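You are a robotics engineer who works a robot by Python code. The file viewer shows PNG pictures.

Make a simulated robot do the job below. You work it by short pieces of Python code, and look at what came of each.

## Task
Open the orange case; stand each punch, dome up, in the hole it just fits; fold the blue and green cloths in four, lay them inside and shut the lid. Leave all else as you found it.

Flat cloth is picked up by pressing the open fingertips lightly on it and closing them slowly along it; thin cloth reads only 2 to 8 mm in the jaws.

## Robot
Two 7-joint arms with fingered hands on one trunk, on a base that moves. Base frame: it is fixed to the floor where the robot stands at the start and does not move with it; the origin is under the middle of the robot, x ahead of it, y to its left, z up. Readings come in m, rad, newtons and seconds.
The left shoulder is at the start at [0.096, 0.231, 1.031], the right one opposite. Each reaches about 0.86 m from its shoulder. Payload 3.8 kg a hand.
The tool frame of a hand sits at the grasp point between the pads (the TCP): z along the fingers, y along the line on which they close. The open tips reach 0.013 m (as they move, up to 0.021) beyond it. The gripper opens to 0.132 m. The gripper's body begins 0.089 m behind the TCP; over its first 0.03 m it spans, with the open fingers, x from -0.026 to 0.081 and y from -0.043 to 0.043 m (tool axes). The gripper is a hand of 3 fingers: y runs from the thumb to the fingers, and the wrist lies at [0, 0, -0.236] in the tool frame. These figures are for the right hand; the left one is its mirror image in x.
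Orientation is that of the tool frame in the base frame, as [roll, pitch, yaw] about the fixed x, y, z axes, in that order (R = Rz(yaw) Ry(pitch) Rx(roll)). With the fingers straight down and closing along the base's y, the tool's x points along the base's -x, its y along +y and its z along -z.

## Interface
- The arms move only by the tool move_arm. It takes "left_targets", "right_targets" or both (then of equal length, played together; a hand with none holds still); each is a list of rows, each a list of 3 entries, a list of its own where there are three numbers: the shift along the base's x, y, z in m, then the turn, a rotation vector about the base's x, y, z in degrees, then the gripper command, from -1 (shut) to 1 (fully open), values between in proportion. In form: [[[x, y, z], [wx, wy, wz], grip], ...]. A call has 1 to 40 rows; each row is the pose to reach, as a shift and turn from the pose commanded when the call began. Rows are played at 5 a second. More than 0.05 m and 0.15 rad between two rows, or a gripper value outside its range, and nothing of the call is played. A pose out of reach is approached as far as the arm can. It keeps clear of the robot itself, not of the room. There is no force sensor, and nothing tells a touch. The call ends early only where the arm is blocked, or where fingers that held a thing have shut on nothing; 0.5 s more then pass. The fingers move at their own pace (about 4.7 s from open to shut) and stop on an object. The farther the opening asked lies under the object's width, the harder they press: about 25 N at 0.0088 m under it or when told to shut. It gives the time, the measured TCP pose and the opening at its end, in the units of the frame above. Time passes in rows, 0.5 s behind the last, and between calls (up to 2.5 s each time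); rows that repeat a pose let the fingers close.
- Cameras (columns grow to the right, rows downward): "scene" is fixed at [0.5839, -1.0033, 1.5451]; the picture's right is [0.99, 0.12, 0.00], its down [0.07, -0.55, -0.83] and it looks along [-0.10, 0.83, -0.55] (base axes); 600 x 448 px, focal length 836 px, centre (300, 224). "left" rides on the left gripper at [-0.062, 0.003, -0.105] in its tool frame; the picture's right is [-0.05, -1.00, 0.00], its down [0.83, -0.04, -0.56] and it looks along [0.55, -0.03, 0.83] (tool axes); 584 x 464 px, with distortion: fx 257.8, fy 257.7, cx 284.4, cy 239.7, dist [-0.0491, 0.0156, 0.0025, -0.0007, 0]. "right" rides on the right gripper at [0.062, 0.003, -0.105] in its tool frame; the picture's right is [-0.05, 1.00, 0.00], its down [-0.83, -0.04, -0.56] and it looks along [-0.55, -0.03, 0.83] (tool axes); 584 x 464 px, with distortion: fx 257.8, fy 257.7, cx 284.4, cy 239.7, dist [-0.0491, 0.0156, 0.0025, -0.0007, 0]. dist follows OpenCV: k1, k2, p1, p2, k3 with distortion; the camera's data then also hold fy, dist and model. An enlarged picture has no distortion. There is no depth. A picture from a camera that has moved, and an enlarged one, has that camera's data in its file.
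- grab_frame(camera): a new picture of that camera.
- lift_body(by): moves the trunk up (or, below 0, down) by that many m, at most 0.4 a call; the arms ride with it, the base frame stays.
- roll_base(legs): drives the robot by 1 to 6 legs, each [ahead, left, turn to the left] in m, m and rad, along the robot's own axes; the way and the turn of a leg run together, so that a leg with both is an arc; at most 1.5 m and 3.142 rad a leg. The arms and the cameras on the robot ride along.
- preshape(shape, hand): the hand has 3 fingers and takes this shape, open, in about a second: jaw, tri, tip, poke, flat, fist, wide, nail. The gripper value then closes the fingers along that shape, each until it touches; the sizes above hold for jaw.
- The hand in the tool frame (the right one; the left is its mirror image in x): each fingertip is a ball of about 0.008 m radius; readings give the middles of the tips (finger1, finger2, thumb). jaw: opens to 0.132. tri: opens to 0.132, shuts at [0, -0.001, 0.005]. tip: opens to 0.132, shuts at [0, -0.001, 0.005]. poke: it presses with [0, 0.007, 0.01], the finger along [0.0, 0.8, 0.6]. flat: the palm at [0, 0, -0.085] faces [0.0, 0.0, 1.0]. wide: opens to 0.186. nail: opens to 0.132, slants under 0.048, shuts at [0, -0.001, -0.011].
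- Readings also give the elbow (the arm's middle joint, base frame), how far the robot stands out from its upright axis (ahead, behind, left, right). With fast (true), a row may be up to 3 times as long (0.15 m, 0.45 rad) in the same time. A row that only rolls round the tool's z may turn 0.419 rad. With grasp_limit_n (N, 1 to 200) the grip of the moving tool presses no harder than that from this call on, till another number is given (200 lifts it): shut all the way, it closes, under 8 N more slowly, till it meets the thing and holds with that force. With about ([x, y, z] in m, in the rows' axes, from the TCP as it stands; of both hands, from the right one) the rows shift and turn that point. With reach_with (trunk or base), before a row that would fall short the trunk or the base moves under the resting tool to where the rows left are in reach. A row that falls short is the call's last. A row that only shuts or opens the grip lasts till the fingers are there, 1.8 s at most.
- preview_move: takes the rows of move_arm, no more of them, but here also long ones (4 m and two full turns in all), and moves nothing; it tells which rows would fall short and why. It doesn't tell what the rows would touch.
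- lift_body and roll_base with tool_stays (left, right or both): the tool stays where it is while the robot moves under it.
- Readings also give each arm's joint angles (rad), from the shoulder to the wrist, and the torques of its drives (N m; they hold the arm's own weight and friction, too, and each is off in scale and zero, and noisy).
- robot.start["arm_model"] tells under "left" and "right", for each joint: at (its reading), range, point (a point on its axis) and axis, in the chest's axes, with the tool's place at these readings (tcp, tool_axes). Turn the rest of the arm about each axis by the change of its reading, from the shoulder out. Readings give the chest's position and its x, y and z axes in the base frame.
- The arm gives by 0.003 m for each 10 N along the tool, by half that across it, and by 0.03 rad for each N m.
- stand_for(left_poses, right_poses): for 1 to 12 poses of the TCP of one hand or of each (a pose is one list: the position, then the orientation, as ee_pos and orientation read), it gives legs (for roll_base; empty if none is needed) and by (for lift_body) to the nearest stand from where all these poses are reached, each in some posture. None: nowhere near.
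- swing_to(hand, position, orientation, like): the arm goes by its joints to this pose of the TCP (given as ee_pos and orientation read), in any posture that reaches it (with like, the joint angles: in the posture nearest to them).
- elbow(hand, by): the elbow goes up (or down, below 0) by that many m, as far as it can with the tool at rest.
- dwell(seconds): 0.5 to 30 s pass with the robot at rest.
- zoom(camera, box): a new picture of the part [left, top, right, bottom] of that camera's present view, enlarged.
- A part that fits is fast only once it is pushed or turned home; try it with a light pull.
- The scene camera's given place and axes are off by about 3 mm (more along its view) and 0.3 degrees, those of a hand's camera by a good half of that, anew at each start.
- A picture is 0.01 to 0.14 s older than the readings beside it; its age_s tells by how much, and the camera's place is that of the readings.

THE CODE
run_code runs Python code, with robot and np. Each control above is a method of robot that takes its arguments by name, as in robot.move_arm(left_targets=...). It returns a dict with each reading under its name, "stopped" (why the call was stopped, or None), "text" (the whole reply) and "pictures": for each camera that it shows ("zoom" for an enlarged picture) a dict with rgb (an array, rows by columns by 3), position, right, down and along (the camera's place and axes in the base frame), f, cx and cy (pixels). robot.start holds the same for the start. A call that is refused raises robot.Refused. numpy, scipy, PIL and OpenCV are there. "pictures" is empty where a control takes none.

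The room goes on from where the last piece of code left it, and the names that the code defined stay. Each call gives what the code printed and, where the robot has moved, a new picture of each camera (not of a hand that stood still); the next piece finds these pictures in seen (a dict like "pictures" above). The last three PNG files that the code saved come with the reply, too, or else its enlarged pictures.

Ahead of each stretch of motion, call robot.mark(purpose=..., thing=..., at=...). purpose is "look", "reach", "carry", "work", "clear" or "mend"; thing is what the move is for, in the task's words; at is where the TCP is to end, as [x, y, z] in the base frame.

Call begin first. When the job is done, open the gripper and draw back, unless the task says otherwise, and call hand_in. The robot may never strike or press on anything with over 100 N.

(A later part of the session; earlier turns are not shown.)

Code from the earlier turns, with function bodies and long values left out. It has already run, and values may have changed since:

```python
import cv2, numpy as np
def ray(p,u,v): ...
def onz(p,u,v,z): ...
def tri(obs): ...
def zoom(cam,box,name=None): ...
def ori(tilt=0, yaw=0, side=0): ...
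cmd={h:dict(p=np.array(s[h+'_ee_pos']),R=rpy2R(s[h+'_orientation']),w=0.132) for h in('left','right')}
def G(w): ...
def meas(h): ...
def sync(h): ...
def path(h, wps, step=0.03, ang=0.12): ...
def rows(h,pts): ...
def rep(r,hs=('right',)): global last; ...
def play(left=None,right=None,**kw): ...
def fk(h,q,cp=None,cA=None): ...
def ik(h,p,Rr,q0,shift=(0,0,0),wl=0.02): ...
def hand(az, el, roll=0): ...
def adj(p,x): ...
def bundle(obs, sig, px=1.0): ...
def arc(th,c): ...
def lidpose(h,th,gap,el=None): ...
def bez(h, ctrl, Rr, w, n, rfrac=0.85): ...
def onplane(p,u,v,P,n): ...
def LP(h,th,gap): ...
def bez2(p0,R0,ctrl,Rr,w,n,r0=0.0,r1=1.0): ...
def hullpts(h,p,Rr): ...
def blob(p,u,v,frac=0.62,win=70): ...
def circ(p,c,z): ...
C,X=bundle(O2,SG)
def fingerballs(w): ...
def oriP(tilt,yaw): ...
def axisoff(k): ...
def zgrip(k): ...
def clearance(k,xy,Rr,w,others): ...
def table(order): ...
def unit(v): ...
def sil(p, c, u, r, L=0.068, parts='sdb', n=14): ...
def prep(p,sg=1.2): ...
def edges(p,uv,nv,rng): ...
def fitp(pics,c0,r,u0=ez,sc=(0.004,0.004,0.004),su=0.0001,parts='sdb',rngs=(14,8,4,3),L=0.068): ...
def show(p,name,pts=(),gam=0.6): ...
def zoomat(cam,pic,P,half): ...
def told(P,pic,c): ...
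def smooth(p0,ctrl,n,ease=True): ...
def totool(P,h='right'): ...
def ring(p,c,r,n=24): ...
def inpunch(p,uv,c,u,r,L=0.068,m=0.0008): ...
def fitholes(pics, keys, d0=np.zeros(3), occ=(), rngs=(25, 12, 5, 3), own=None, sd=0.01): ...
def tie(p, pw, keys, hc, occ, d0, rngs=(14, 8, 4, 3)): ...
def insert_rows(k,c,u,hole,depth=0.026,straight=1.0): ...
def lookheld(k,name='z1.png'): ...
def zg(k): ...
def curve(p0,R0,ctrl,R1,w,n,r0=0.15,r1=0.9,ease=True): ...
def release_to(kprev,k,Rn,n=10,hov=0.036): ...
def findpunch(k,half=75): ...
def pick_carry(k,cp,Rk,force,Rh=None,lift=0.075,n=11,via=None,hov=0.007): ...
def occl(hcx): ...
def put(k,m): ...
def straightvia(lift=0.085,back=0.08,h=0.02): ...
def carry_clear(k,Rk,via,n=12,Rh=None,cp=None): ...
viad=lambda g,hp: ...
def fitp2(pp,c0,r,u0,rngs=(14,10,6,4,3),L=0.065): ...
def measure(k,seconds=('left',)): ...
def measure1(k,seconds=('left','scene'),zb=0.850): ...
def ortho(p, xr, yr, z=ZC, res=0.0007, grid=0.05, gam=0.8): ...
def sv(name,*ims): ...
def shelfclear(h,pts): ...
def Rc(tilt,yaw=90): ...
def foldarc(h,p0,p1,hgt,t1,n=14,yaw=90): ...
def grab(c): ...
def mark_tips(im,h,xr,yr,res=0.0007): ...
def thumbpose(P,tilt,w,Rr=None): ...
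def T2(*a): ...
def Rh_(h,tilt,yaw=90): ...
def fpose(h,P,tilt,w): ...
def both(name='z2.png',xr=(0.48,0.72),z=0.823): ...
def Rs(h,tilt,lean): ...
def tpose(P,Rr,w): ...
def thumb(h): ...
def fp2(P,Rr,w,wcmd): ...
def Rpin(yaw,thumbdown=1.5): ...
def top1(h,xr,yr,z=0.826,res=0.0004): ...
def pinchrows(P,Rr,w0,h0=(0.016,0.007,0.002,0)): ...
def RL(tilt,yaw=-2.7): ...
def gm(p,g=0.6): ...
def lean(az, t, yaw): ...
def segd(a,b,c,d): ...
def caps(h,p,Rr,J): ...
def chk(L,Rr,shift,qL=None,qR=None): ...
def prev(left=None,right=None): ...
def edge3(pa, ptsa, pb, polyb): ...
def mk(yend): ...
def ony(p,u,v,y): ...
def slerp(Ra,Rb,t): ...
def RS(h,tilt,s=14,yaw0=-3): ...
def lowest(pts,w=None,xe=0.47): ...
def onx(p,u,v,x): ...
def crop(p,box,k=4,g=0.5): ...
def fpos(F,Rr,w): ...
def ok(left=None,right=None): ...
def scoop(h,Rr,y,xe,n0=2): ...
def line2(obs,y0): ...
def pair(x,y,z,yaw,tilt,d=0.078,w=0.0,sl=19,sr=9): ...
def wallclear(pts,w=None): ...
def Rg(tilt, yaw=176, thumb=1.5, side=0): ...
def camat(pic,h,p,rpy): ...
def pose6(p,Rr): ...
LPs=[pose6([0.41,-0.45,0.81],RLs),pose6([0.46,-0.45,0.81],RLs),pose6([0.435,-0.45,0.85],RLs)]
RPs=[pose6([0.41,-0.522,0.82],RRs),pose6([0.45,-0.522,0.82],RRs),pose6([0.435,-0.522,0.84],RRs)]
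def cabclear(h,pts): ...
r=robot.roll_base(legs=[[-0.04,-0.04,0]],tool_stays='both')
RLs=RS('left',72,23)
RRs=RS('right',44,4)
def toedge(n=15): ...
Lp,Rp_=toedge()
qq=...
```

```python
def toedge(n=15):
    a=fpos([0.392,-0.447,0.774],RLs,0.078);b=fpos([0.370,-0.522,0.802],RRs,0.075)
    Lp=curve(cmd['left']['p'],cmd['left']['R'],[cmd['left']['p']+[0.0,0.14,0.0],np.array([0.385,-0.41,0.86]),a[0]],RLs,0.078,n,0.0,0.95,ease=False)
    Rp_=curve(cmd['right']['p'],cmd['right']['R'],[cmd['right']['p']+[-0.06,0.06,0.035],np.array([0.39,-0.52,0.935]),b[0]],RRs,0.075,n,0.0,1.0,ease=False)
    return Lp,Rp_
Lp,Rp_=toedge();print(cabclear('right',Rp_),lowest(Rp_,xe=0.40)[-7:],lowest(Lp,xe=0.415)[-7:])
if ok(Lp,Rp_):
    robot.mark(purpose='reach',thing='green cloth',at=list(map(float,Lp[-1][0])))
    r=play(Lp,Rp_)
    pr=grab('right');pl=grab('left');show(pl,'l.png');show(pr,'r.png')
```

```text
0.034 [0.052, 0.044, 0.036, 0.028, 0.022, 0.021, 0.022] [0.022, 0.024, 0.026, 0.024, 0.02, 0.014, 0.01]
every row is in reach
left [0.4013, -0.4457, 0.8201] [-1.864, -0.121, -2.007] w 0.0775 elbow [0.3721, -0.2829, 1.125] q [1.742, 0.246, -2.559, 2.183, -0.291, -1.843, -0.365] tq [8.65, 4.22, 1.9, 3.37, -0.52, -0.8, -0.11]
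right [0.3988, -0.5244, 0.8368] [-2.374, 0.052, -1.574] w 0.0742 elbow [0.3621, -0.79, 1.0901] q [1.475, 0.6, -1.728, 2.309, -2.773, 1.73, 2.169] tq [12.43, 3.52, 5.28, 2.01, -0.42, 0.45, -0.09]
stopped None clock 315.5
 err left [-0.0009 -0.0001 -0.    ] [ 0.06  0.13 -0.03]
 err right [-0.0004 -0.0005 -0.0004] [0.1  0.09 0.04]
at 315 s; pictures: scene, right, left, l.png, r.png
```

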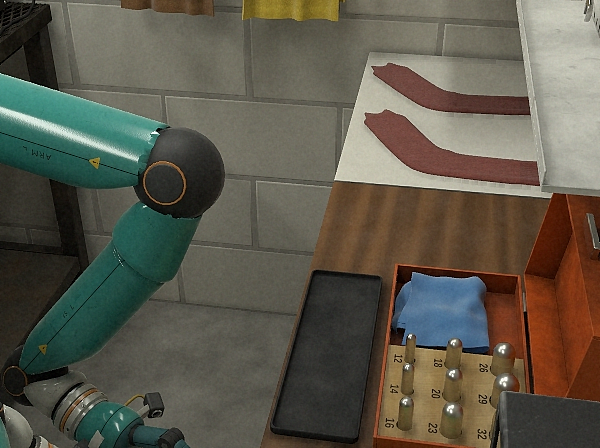

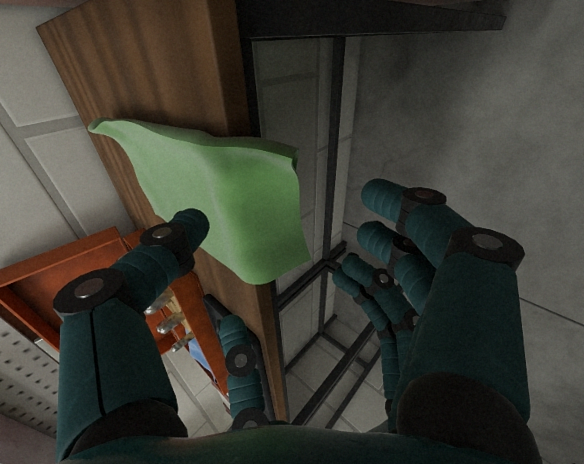

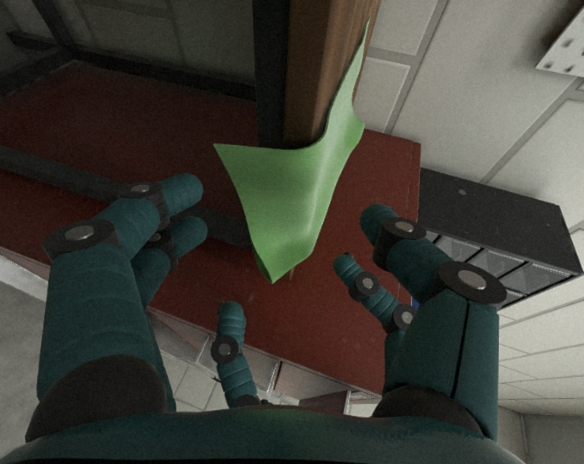

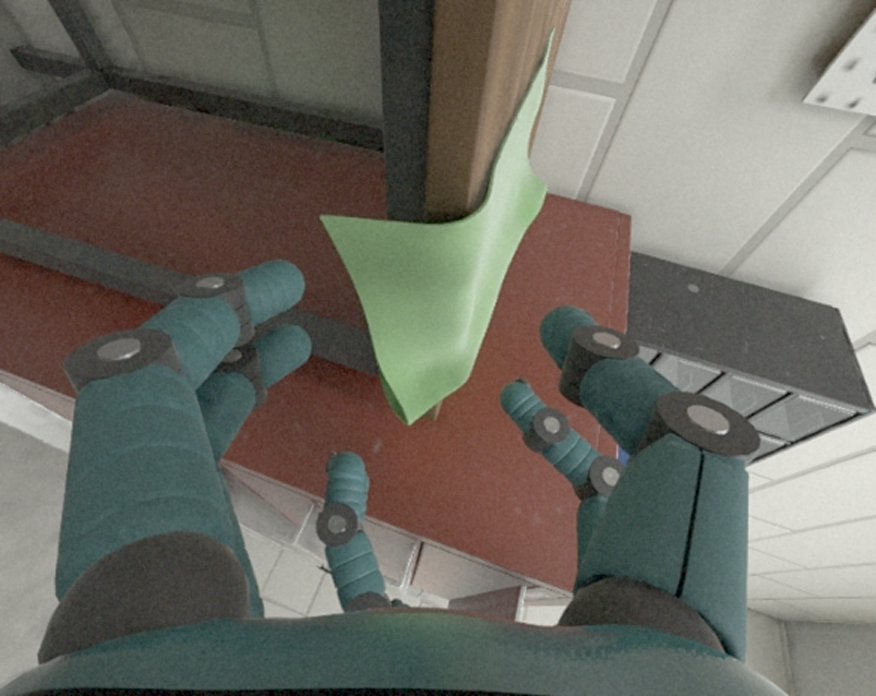

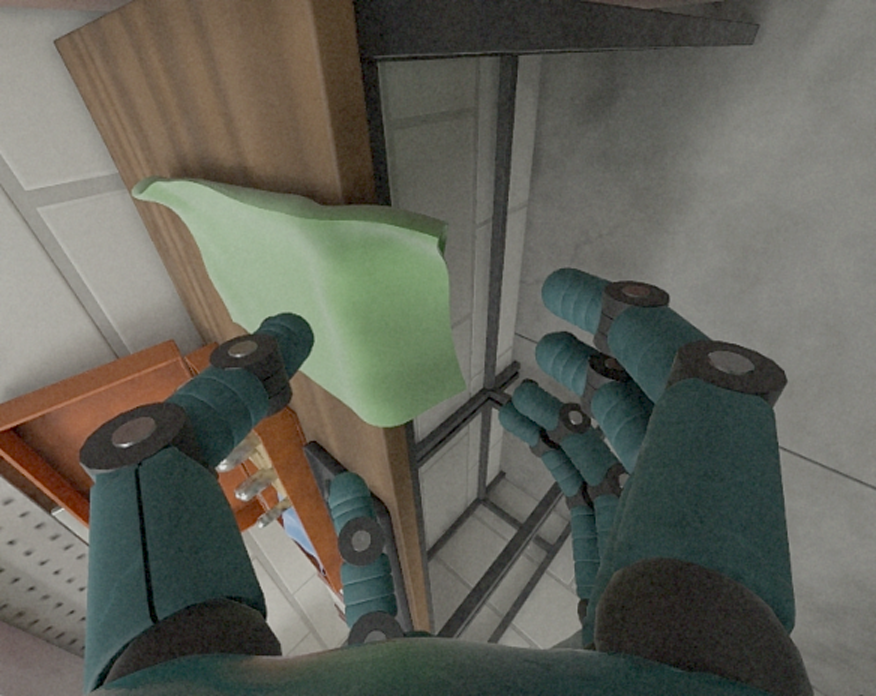

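```python
print('open',T2((pl,321,216),(pr,465,388)))
print('crease',T2((pl,410,424),(pr,441,240)),T2((pl,388,400),(pr,447,222)),T2((pl,385,390),(pr,444,252)))
print('edge top',line2([(pl,474/1.5,200/1.5),(pr,340/1.5,190/1.5)],-0.485),'bottom',line2([(pl,427/1.5,200/1.5),(pr,374/1.5,190/1.5)],-0.485),'apron',line2([(pl,386/1.5,200/1.5),(pr,390/1.5,190/1.5)],-0.485))
print([onx(pl,u/1.5,200/1.5,0.447) for u in(474,427)],[onx(pr,u/1.5,190/1.5,0.444) for u in(340,374)])
zr=zoom('right',(180,110,350,300));zl=zoom('left',(195,120,365,300));sv('z1.png',gm(zr,0.5),gm(zl,0.5))
```

```text
open (array([ 0.4378, -0.4407,  0.7689]), [0.0039, 0.0039])
crease (array([ 0.4098, -0.5482,  0.8125]), [0.0023, 0.0023]) (array([ 0.4201, -0.5486,  0.7961]), [0.0033, 0.0033]) (array([ 0.4213, -0.5369,  0.7958]), [0.0046, 0.0046])
edge top (np.float64(0.4645), np.float64(0.8167)) bottom (np.float64(0.4701), np.float64(0.7956)) apron (np.float64(0.4956), np.float64(0.7648))
[array([ 0.447, -0.428,  0.82 ]), array([ 0.447, -0.432,  0.803])] [array([ 0.444, -0.564,  0.828]), array([ 0.444, -0.561,  0.813])]
at 315 s; pictures: z1.png
```

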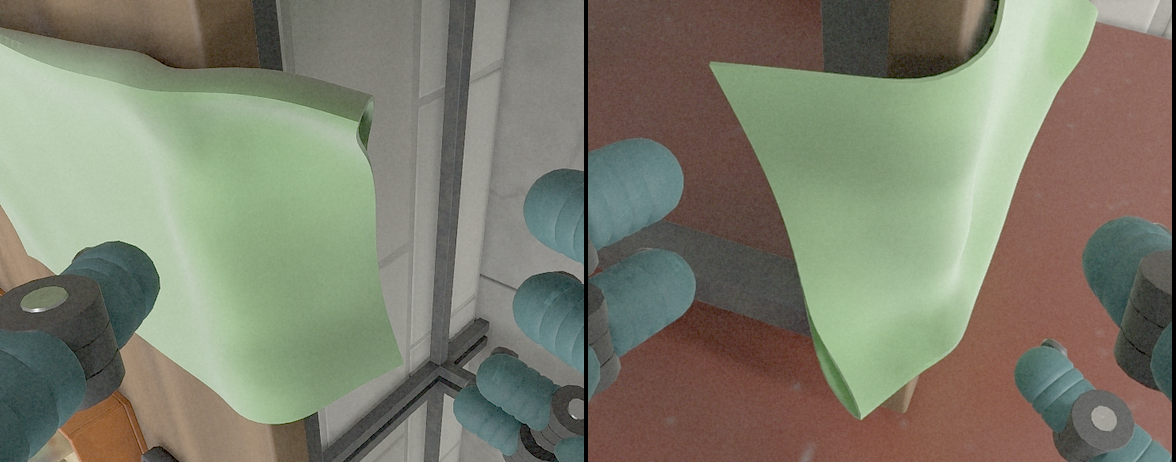

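```python
yL=-0.464
Lp=[fpos([x,y,z],RLs,w) for x,y,z,w in[(0.405,-0.456,0.756,0.084),(0.430,yL,0.751,0.086),(0.453,yL,0.751,0.086),(0.453,yL,0.763,0.082),(0.448,yL,0.777,0.077),(0.439,yL,0.788,0.072),(0.433,yL,0.797,0.067),(0.431,yL,0.807,0.062),(0.431,yL,0.817,0.057)]]
print(ok(Lp,None))
for tr,sr in[(52,2),(58,0),(62,-3)]:
    Rr=RS('right',tr,sr)
    Rp_=[fpos([x,-0.531,z],slerp(RRs,Rr,min(1,(i+1)/3)),w) for i,(x,z,w) in enumerate([(0.385,0.785,0.079),(0.405,0.774,0.083),(0.425,0.772,0.085),(0.445,0.772,0.085),(0.443,0.785,0.08),(0.437,0.797,0.075),(0.433,0.806,0.07),(0.432,0.814,0.065),(0.432,0.822,0.06)])]
    print(tr,sr,cabclear('right',Rp_));ok(Lp,Rp_);chk(Lp[3],Rp_[3],(0,0,0));chk(Lp[-1],Rp_[-1],(0,0,0))
```

```text
every row is in reach
True
52 2 0.034
every row is in reach
L [ 1.37  0.66 -2.02  2.03 -0.56 -1.36 -0.9 ] 0.0 0.0 el [ 0.34 -0.13  1.06] | R [ 1.61  0.56 -1.93  2.08 -2.84  1.57  2.28] 0.0 0.0 el [ 0.37 -0.77  1.12] gap 0.034 shelf 0.425
L [ 1.4   0.7  -2.    2.21 -0.52 -1.46 -0.98] 0.0 0.0 el [ 0.34 -0.12  1.08] | R [ 1.69  0.58 -1.91  2.22 -2.76  1.66  2.31] 0.0 0.0 el [ 0.38 -0.76  1.15] gap 0.033 shelf 0.418
58 0 0.037
every row is in reach
L [ 1.37  0.66 -2.02  2.03 -0.56 -1.36 -0.9 ] 0.0 0.0 el [ 0.34 -0.13  1.06] | R [ 1.67  0.44 -2.05  2.06 -2.84  1.68  2.44] 0.0 0.0 el [ 0.38 -0.73  1.13] gap 0.024 shelf 0.425
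L [ 1.4   0.7  -2.    2.21 -0.52 -1.46 -0.98] 0.0 0.0 el [ 0.34 -0.12  1.08] | R [ 1.75  0.46 -2.01  2.2  -2.77  1.77  2.45] 0.0 0.0 el [ 0.38 -0.73  1.15] gap 0.023 shelf 0.418
62 -3 0.04
every row is in reach
L [ 1.37  0.66 -2.02  2.03 -0.56 -1.36 -0.9 ] 0.0 0.0 el [ 0.34 -0.13  1.06] | R [ 1.69  0.36 -2.09  2.02 -2.8   1.78  2.51] 0.0 0.0 el [ 0.38 -0.7   1.12] gap 0.011 shelf 0.425
L [ 1.4   0.7  -2.    2.21 -0.52 -1.46 -0.98] 0.0 0.0 el [ 0.34 -0.12  1.08] | R [ 1.79  0.36 -2.07  2.16 -2.71  1.84  2.55] 0.0 0.0 el [ 0.38 -0.69  1.16] gap 0.011 shelf 0.418
at 315 s; pictures: scene
```

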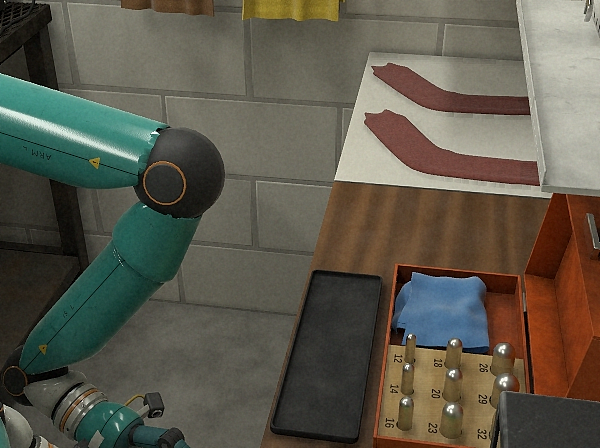

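```python
RRs0=RRs;RRs=RS('right',57,1);yR=-0.531
Rp_=[fpos([x,yR,z],slerp(RRs0,RRs,min(1,(i+1)/2)),w) for i,(x,z,w) in enumerate([(0.388,0.780,0.082),(0.414,0.771,0.09),(0.443,0.771,0.09),(0.445,0.778,0.085),(0.443,0.788,0.08),(0.437,0.798,0.075),(0.433,0.807,0.07),(0.432,0.815,0.065),(0.432,0.823,0.06)])]
if ok(Lp,Rp_):
    r=play(Lp[:2],Rp_[:2])
    pr=grab('right');pl=grab('left');show(pl,'l.png');show(pr,'r.png')
```

```text
every row is in reach
left [0.441, -0.462, 0.8011] [-1.862, -0.121, -2.007] w 0.0837 elbow [0.371, -0.2462, 1.112] q [1.663, 0.351, -2.442, 2.03, -0.363, -1.642, -0.475] tq [8.78, 4.21, 2.6, 2.94, -0.65, -0.66, -0.03]
right [0.438, -0.5328, 0.8183] [-2.147, 0.007, -1.611] w 0.0894 elbow [0.376, -0.7271, 1.1209] q [1.648, 0.433, -2.053, 2.14, -2.854, 1.751, 2.459] tq [12.25, 3.7, 4.44, 1.27, -0.45, 0.63, -0.07]
stopped None clock 317.1
 err left [-0.0005  0.0006  0.0002] [ 0.02  0.03 -0.01]
 err right [-0.0006 -0.0004  0.0001] [-0.14  0.02 -0.14]
at 317 s; pictures: scene, right, left, l.png, r.png
```

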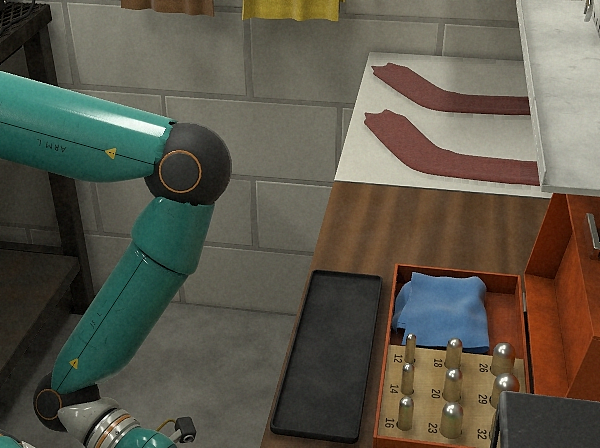

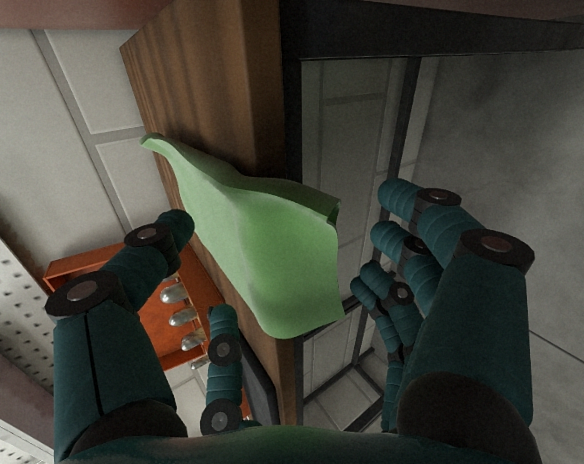

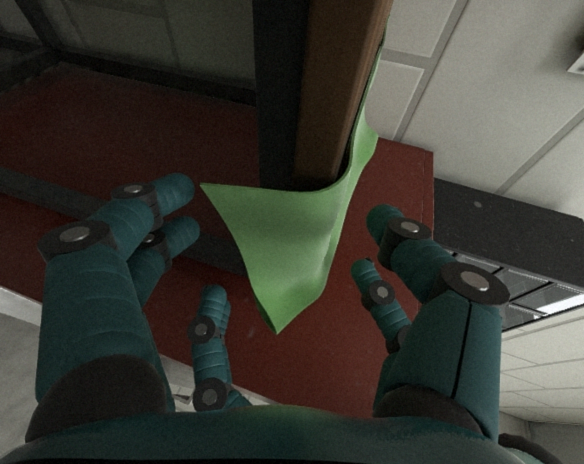

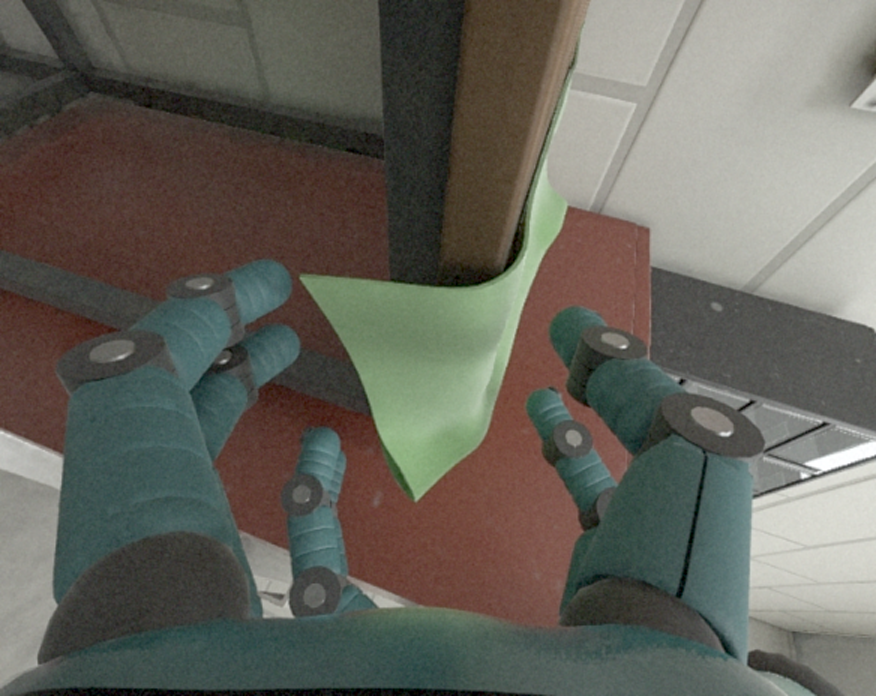

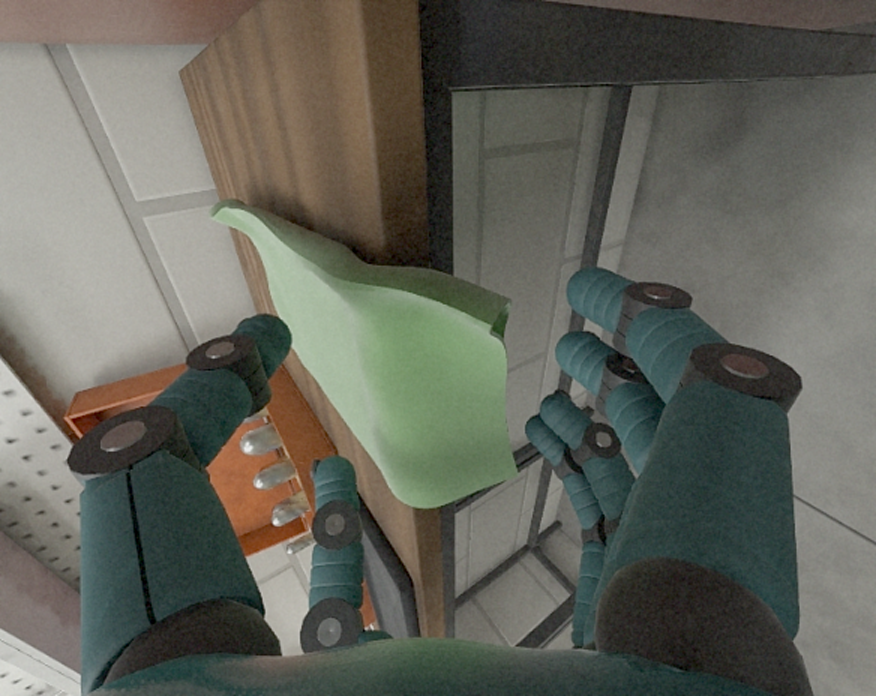

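```python
r=play(Lp[2:],Rp_[2:])
pr=grab('right');pl=grab('left');zr=zoom('right',(250,130,420,340));zl=zoom('left',(160,130,330,340));sv('z1.png',gm(zr,0.5),gm(zl,0.5))
```

```text
left [0.4373, -0.4621, 0.8541] [-1.861, -0.12, -2.009] w 0.054 elbow [0.3648, -0.1772, 1.1198] q [1.609, 0.579, -2.222, 2.204, -0.435, -1.576, -0.752] tq [9.05, 4.2, 3.47, 3.38, -0.9, -0.57, -0.09]
right [0.4479, -0.5326, 0.8576] [-2.147, 0.007, -1.611] w 0.0621 elbow [0.38, -0.7359, 1.1539] q [1.728, 0.492, -1.993, 2.211, -2.784, 1.744, 2.421] tq [12.91, 3.55, 4.61, 0.66, -0.52, 0.65, -0.05]
stopped None clock 319.0
 err left [-0.0007  0.0003  0.001 ] [ 0.04 -0.05 -0.12]
 err right [-0.0006 -0.0006  0.    ] [-0.14  0.02 -0.14]
at 319 s; pictures: scene, right, left, z1.png
```

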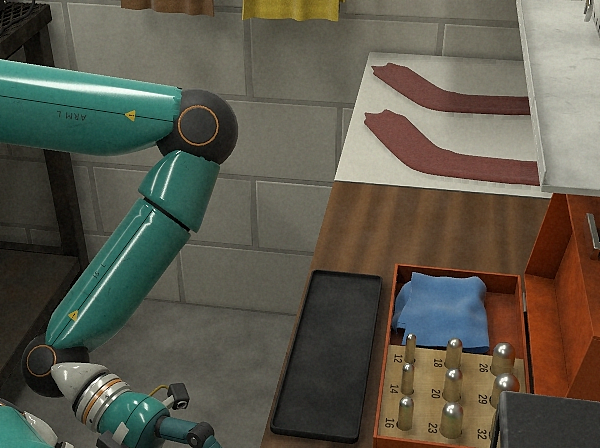

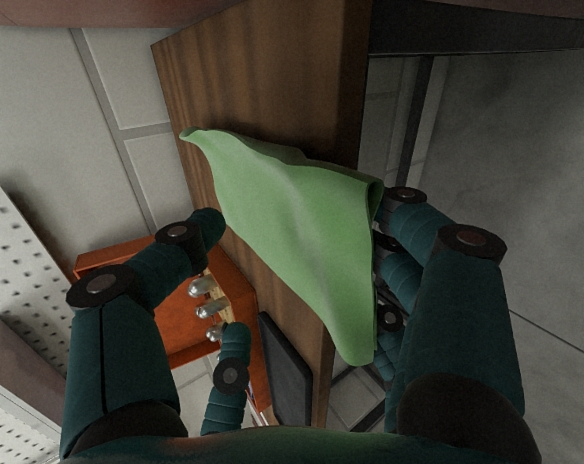

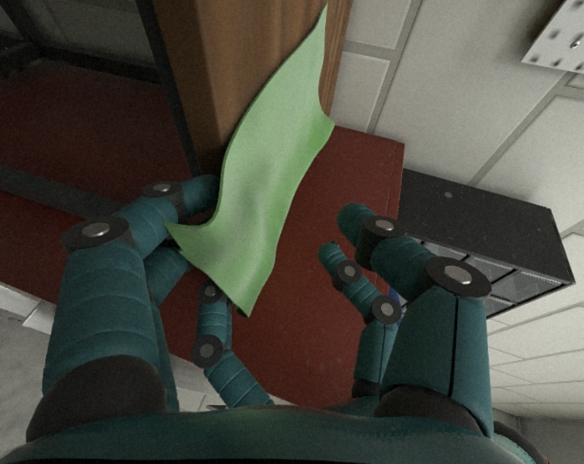

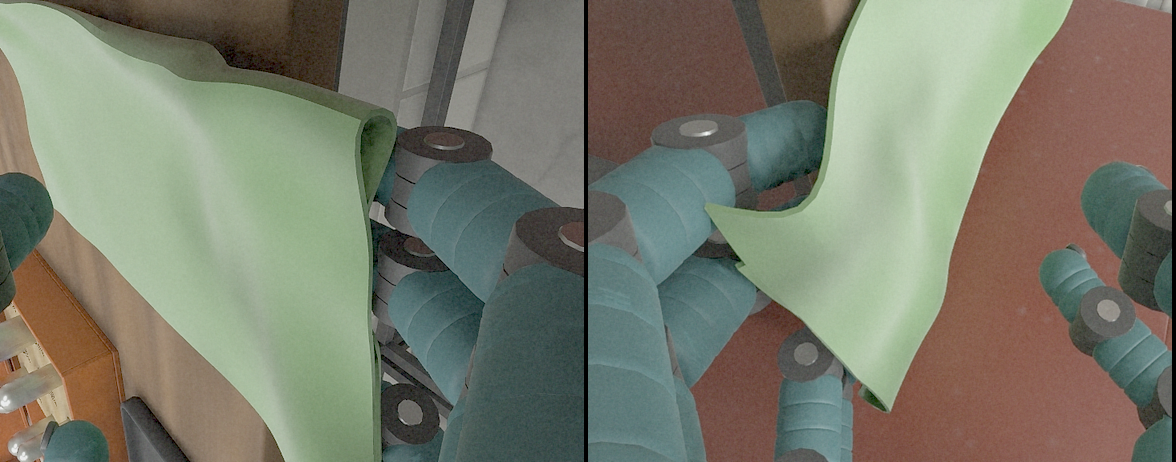

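```python
ws=[0.052,0.0465,0.041,0.0355,0.030,0.0245,0.019,0.0135,0.0085]
Lp=[fpos([0.431,yL,0.818+0.0005*i],RLs,w) for i,w in enumerate(ws)];Rp_=[fpos([0.431,yR,0.824+0.0005*i],RRs,w+0.003*(1-i/8)) for i,w in enumerate(ws)]
Lp+=[(Lp[-1][0],RLs,0.0)]*2;Rp_+=[(Rp_[-1][0],RRs,0.0)]*2
if ok(Lp,Rp_):
    r=play(Lp,Rp_,grasp_limit_n=18)
    print(r['left_fingertips'],r['right_fingertips'])
    zr=zoom('right',(200,130,380,350));zl=zoom('left',(190,130,370,350))
    sv('z1.png',gm(zr,0.5),gm(zl,0.5))
```

```text
every row is in reach
left [0.4299, -0.4626, 0.8356] [-1.86, -0.122, -2.01] w 0.0 elbow [0.3599, -0.1749, 1.099] q [1.543, 0.562, -2.218, 2.164, -0.476, -1.578, -0.766] tq [8.46, 4.47, 2.86, 2.88, -0.28, -0.89, 0.0]
right [0.4329, -0.531, 0.8411] [-2.147, 0.009, -1.609] w 0.0 elbow [0.3791, -0.7219, 1.142] q [1.709, 0.436, -2.04, 2.201, -2.796, 1.772, 2.482] tq [12.56, 4.05, 3.62, 0.8, 0.03, 1.06, -0.05]
stopped None clock 323.1
 err left [-0.0006 -0.0006  0.0005] [-0.08 -0.05 -0.17]
 err right [-0.0006  0.0002  0.0001] [-0.03  0.02 -0.03]
[[-0.0117, 0.0045, 0.0058], [0.0123, 0.0061, 0.0075], [0.0, -0.0077, 0.0051]] [[0.0119, 0.005, 0.006], [-0.0116, 0.0054, 0.0058], [0.0006, -0.0084, 0.0052]]
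at 323 s; pictures: scene, right, left, z1.png
```

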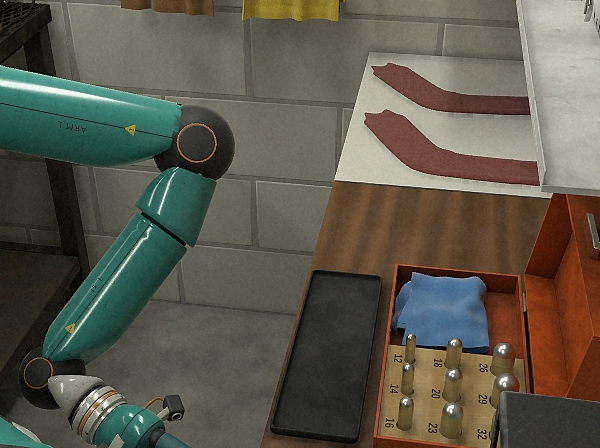

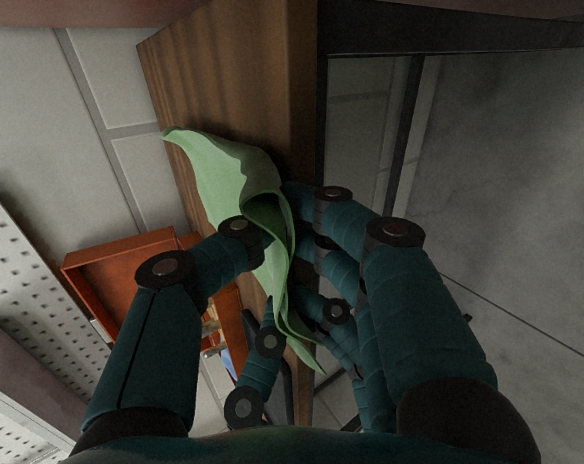

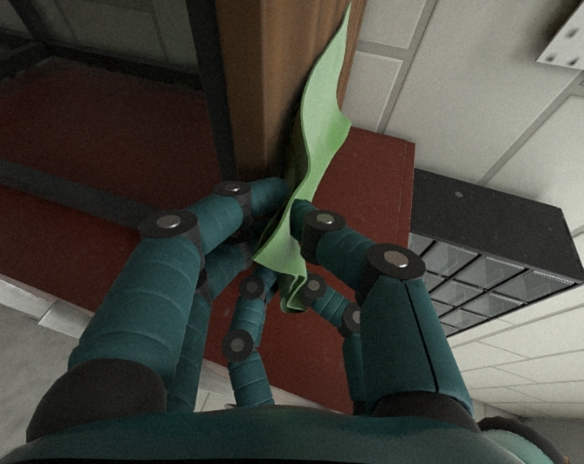

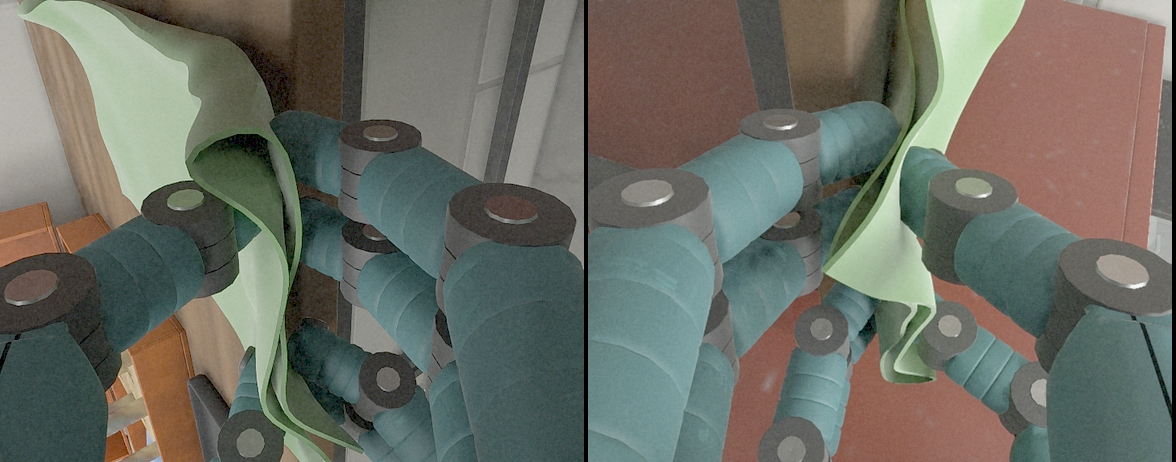

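```python
n=11
a,b=pair(0.497,-0.497,1.105,-3,22,d=0.069,sl=22,sr=7)
Lp=curve(cmd['left']['p'],cmd['left']['R'],[[0.437,-0.462,0.90],[0.49,-0.462,1.0],a[0]],a[1],0.0,n,0.05,0.95,ease=False)
Rp_=curve(cmd['right']['p'],cmd['right']['R'],[[0.439,-0.531,0.904],[0.49,-0.531,1.002],b[0]],b[1],0.0,n,0.05,0.95,ease=False)
qq=(None,None)
for a_,b_ in list(zip(Lp,Rp_))[1::3]: qq=chk(a_,b_,(0,0,0),*qq)
print(cabclear('right',Rp_))
if ok(Lp,Rp_):
    robot.mark(purpose='carry',thing='green cloth',at=list(map(float,a[0])))
    r=play(Lp,Rp_)
    pr=grab('right');pl=grab('left');show(pl,'l.png');show(pr,'r.png')
```

```text
L [ 1.37  0.8  -1.82  2.31 -0.32 -1.35 -1.11] 0.0 0.0 el [ 0.33 -0.1   1.08] | R [ 1.82  0.55 -1.96  2.28 -2.66  1.65  2.42] 0.0 0.0 el [ 0.38 -0.74  1.19] gap 0.024 shelf 0.397
L [ 1.56  0.95 -1.56  2.38  0.33 -1.15 -1.26] 0.0 0.0 el [ 0.33 -0.08  1.16] | R [ 1.91  0.79 -1.72  2.29 -2.33  1.43  2.13] 0.0 0.0 el [ 0.36 -0.8   1.25] gap 0.022 shelf 0.324
L [ 1.75  1.04 -1.34  2.2   1.09 -1.04 -1.59] 0.0 0.0 el [ 0.32 -0.07  1.23] | R [ 2.01  0.94 -1.52  2.14 -1.88  1.3   1.76] 0.0 0.0 el [ 0.34 -0.84  1.29] gap 0.021 shelf 0.258
L [ 1.87  1.01 -1.17  1.91  1.62 -1.21 -1.9 ] 0.0 0.0 el [ 0.33 -0.09  1.26] | R [ 2.12  0.98 -1.42  1.9  -1.5   1.36  1.44] 0.0 0.0 el [ 0.32 -0.84  1.32] gap 0.023 shelf 0.222
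0.037
every row is in reach
left [0.4965, -0.4636, 1.106] [-2.731, -0.355, -1.775] w 0.0 elbow [0.264, -0.134, 1.4061] q [2.52, 0.983, -2.044, 1.906, 2.091, -0.656, -2.101] tq [8.39, 3.08, 3.77, -2.38, -0.25, 0.02, -0.08]
right [0.4959, -0.5314, 1.1057] [-2.756, 0.112, -1.574] w 0.0 elbow [0.3121, -0.838, 1.3411] q [2.194, 0.984, -1.525, 1.901, -1.456, 1.285, 1.433] tq [13.64, 4.35, 5.74, -3.39, -0.31, 0.64, -0.09]
stopped None clock 326.1
 err left [-0.0013 -0.0011  0.001 ] [-0.01  0.02 -0.1 ]
 err right [-0.0013  0.0001 -0.0003] [-0.07  0.06  0.19]
at 326 s; pictures: scene, right, left, l.png, r.png
```

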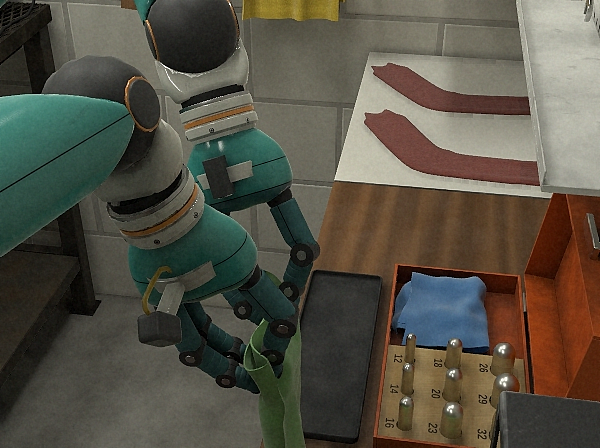

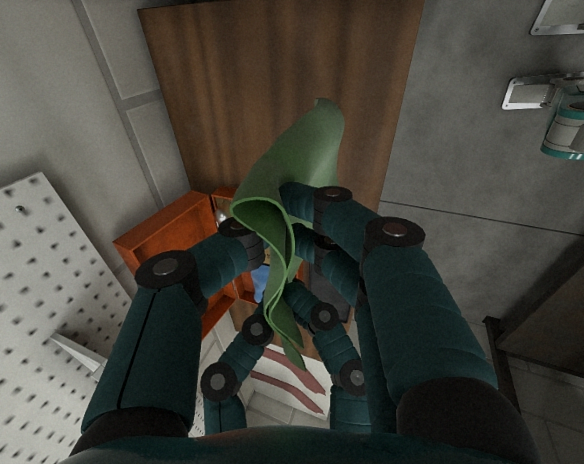

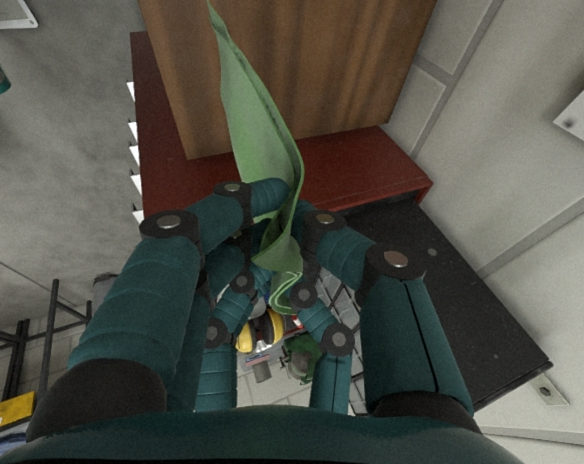

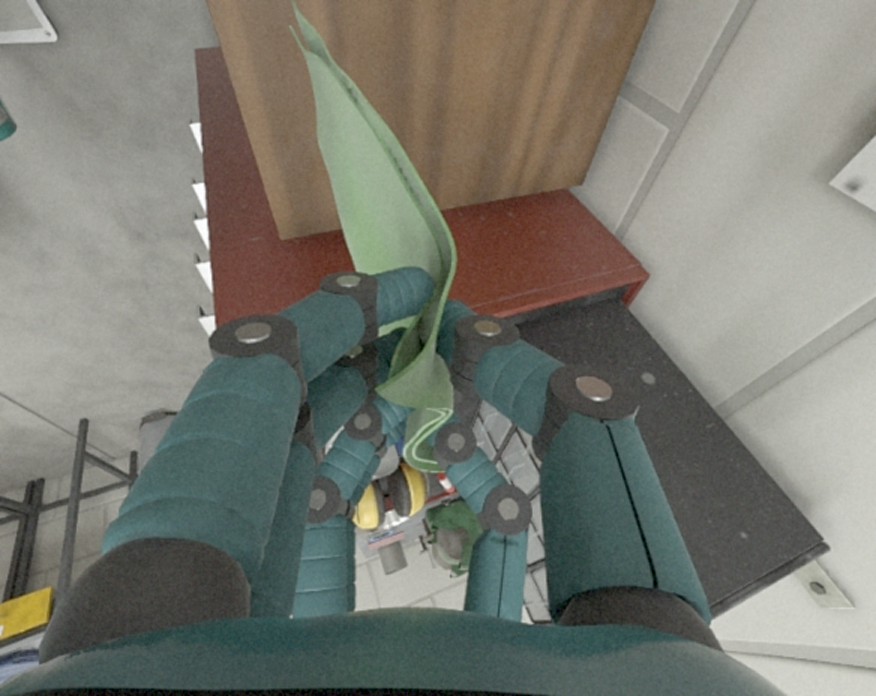

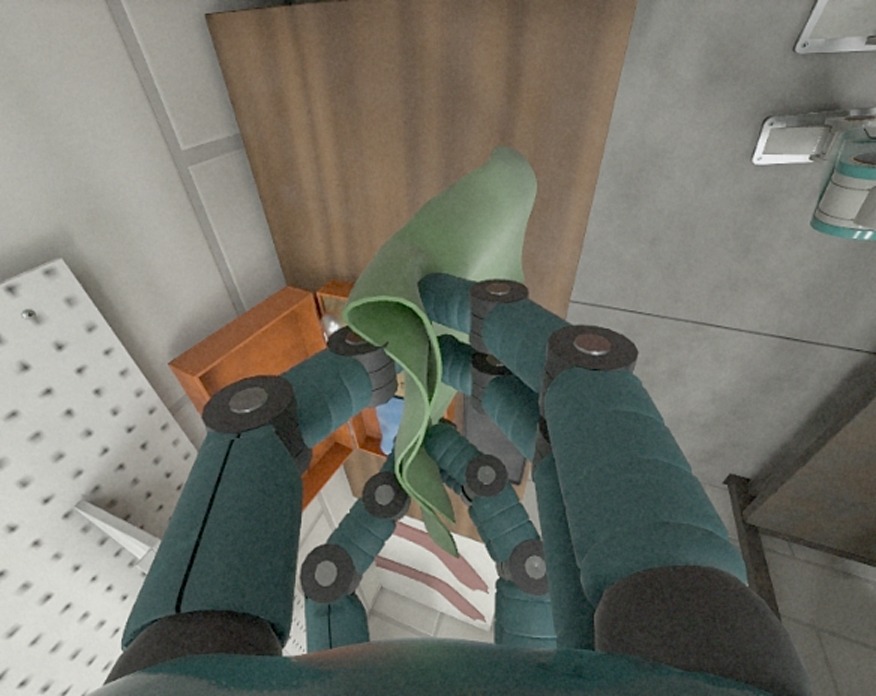

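```python
robot.mark(purpose='carry',thing='green cloth',at=[0.555,-0.105,1.105])
r=robot.roll_base(legs=[[0.06,0.358,0]]);rep(r,('left','right'));print(r['robot x, y, heading'],r['chest position'])
sync('left');sync('right')
```

```text
left [0.5528, -0.0968, 1.1062] [-2.731, -0.355, -1.771] w 0.0 elbow [0.3189, 0.2321, 1.4058] q [2.52, 0.983, -2.042, 1.904, 2.091, -0.658, -2.103] tq [8.26, 3.3, 3.4, -2.37, -0.35, 0.03, -0.03]
right [0.5528, -0.1643, 1.1063] [-2.754, 0.112, -1.571] w 0.0 elbow [0.37, -0.472, 1.3409] q [2.194, 0.984, -1.525, 1.901, -1.457, 1.286, 1.433] tq [12.92, 4.34, 5.42, -3.02, -0.37, 0.53, -0.03]
stopped None clock 330.5
[0.0697, -0.1176, 0.016] [0.0671, -0.1166, 1.1664]
at 331 s; pictures: scene, right, left
```

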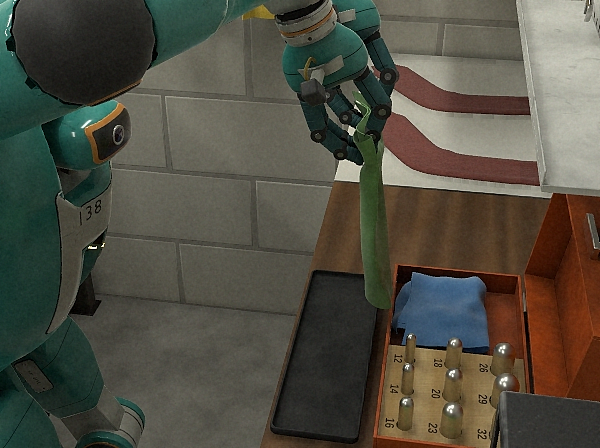

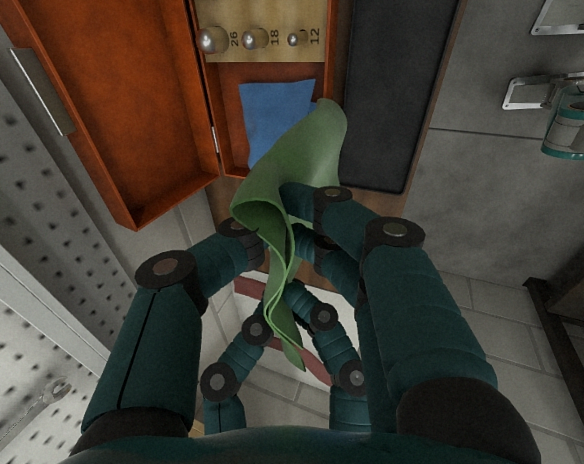

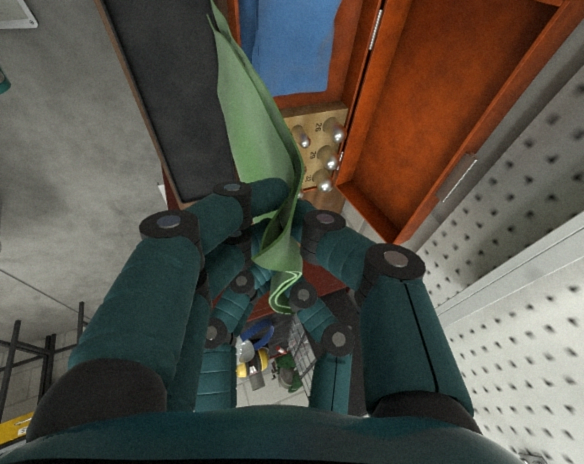

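```python
pr=grab('right');pl=grab('left');z1=adj(zoom('scene',(300,110,540,370)),C['s'])
sv('s.png',gm(z1)); show(pl,'l.png');show(pr,'r.png')
```

```text
at 331 s; pictures: s.png, l.png, r.png
```

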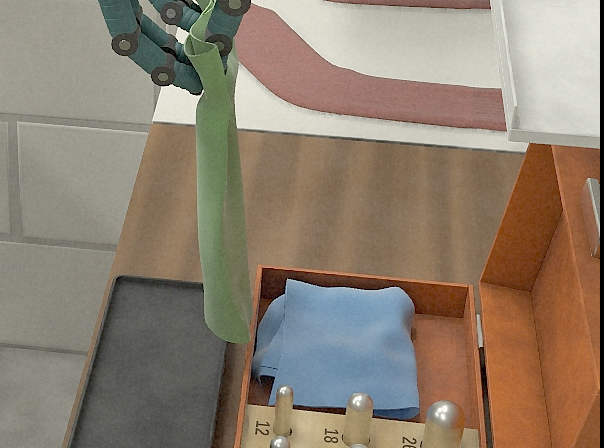

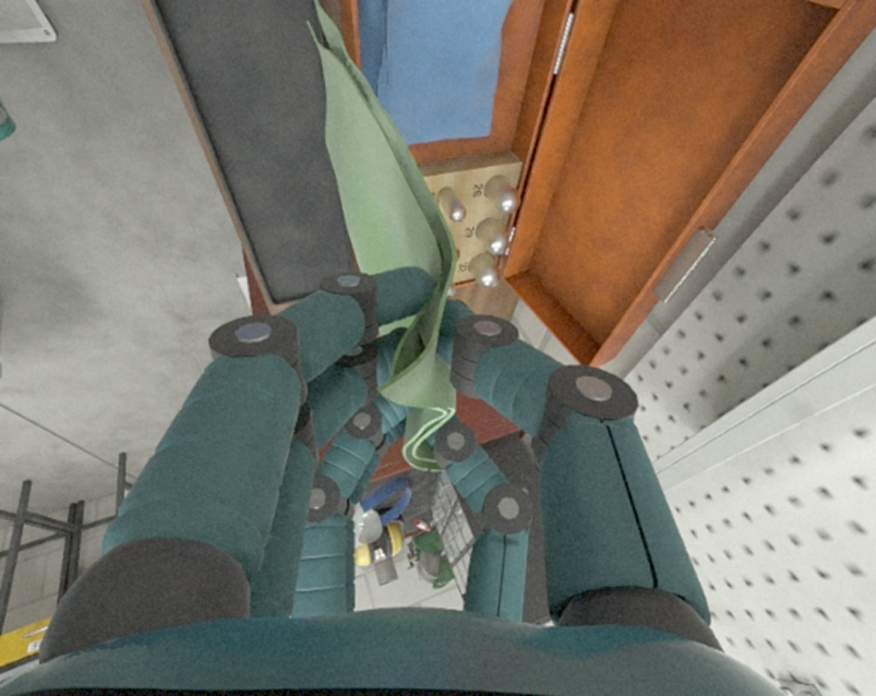

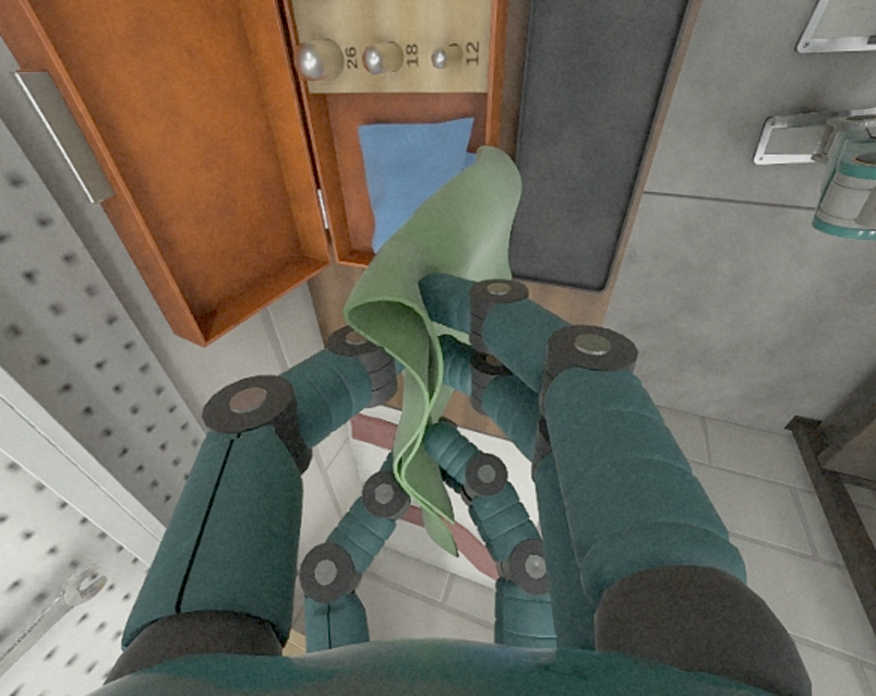

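```python
print('crease bottom',tri([(z1,242,344),(pr,492/1.5,146/1.5)]),tri([(z1,208,335),(pr,520/1.5,185/1.5)]))
print('blue corners',tri([(z1,271,396),(pr,473/1.5,119/1.5)]),tri([(z1,418,412),(pr,359/1.5,126/1.5),(pl,491/1.5,136/1.5)]))
for z in(0.845,0.855):print(onz(z1,288,279,z).round(3),onz(z1,405,288,z).round(3))
o,d=ray(pl,308/1.5,22/1.5);print([(o+d*(z-o[2])/d[2]).round(3) for z in(0.875,0.885,0.895)])
o,d=ray(pl,316/1.5,0);print([(o+d*(z-o[2])/d[2]).round(3) for z in(0.875,0.885,0.895)])
zz=adj(zoom('scene',(350,240,430,350)),C['s']);sv('z1.png',gm(zz))
```

```text
crease bottom (array([ 0.5903, -0.1742,  0.8783]), [0.0002, 0.0002]) (array([ 0.5678, -0.1419,  0.8599]), [0.0037, 0.0037])
blue corners (array([ 0.6145, -0.188 ,  0.8431]), [0.0009, 0.0009]) (array([ 0.7219, -0.1875,  0.8399]), [0.0023, 0.0036, 0.0014])
[ 0.624 -0.045  0.845] [ 0.718 -0.046  0.845]
[ 0.624 -0.059  0.855] [ 0.716 -0.06   0.855]
[array([ 0.564, -0.075,  0.875]), array([ 0.563, -0.073,  0.885]), array([ 0.562, -0.07 ,  0.895])]
[array([ 0.571, -0.066,  0.875]), array([ 0.57 , -0.064,  0.885]), array([ 0.568, -0.061,  0.895])]
at 331 s; pictures: z1.png
```

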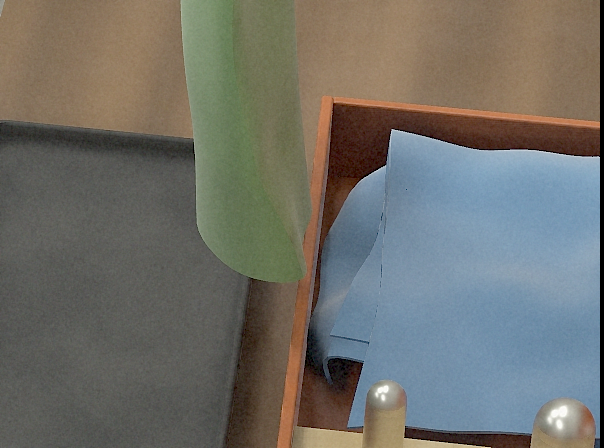

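```python
def pairg(x,z,t,y=-0.139,yaw=-3,w=0.0): return pair(x,y,z,yaw,t,d=0.069,w=w,sl=22,sr=7)
seq=[(0.572,1.104,22,-0.134),(0.591,1.098,21,-0.138),(0.602,1.086,20,-0.139),(0.606,1.072,20,-0.139),(0.618,1.068,21,-0.139),(0.640,1.065,24,-0.139),(0.664,1.060,27,-0.139),(0.686,1.050,30,-0.139)]
seq2=[(0.703,1.033,32,-0.139),(0.714,1.010,31,-0.139),(0.720,0.984,29,-0.139),(0.722,0.958,26,-0.139)]
PP_=[pairg(x,z,t,y) for x,z,t,y in seq+seq2];Lp=[a for a,b in PP_];Rp_=[b for a,b in PP_]
print(shelfclear('left',Lp),shelfclear('right',Rp_))
qq=(None,None)
for a,b in PP_[2::4]: qq=chk(a,b,(0,0,0),*qq)
if ok(Lp,Rp_):
    robot.mark(purpose='work',thing='green cloth',at=list(map(float,Lp[-1][0])))
    r=play(Lp[:8],Rp_[:8])
    pr=grab('right');pl=grab('left');z1=adj(zoom('scene',(350,150,560,370)),C['s'])
    sv('s.png',gm(z1)); show(pl,'l.png');show(pr,'r.png')
```

```text
0.042 0.039
L [ 2.1   0.94 -1.59  1.69  1.86 -0.95 -2.11] 0.0 0.0 el [0.38 0.24 1.32] | R [ 2.09  0.94 -1.51  1.71 -1.47  1.29  1.28] 0.0 0.0 el [ 0.39 -0.47  1.31] gap 0.023 shelf 0.119
L [ 1.91  0.87 -1.43  1.55  1.63 -0.96 -2.16] 0.0 0.0 el [0.4  0.24 1.26] | R [ 2.01  0.87 -1.52  1.59 -1.65  1.2   1.25] 0.0 0.0 el [ 0.4  -0.45  1.29] gap 0.023 shelf 0.068
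L [ 1.72  0.73 -1.36  1.31  1.51 -0.89 -2.31] 0.0 0.0 el [0.42 0.21 1.19] | R [ 1.86  0.75 -1.55  1.39 -1.77  1.06  1.17] 0.0 0.0 el [ 0.42 -0.43  1.23] gap 0.023 shelf 0.052
every row is in reach
left [0.6868, -0.1045, 1.0499] [-2.59, -0.328, -1.819] w 0.0 elbow [0.3841, 0.19, 1.3389] q [2.239, 0.784, -2.009, 1.487, 2.021, -0.557, -2.307] tq [11.21, 5.29, 3.28, -1.92, -0.55, 0.27, 0.06]
right [0.6866, -0.1724, 1.051] [-2.62, 0.106, -1.557] w 0.0 elbow [0.405, -0.444, 1.2889] q [2.019, 0.843, -1.592, 1.543, -1.677, 1.11, 1.237] tq [15.27, 5.85, 5.45, -2.67, -0.61, 0.4, 0.01]
stopped None clock 333.5
 err left [-0.      0.     -0.0001] [0.2  0.25 0.1 ]
 err right [0.0004 0.0011 0.    ] [0.01 0.3  0.31]
at 334 s; pictures: scene, right, left, s.png, l.png, r.png
```

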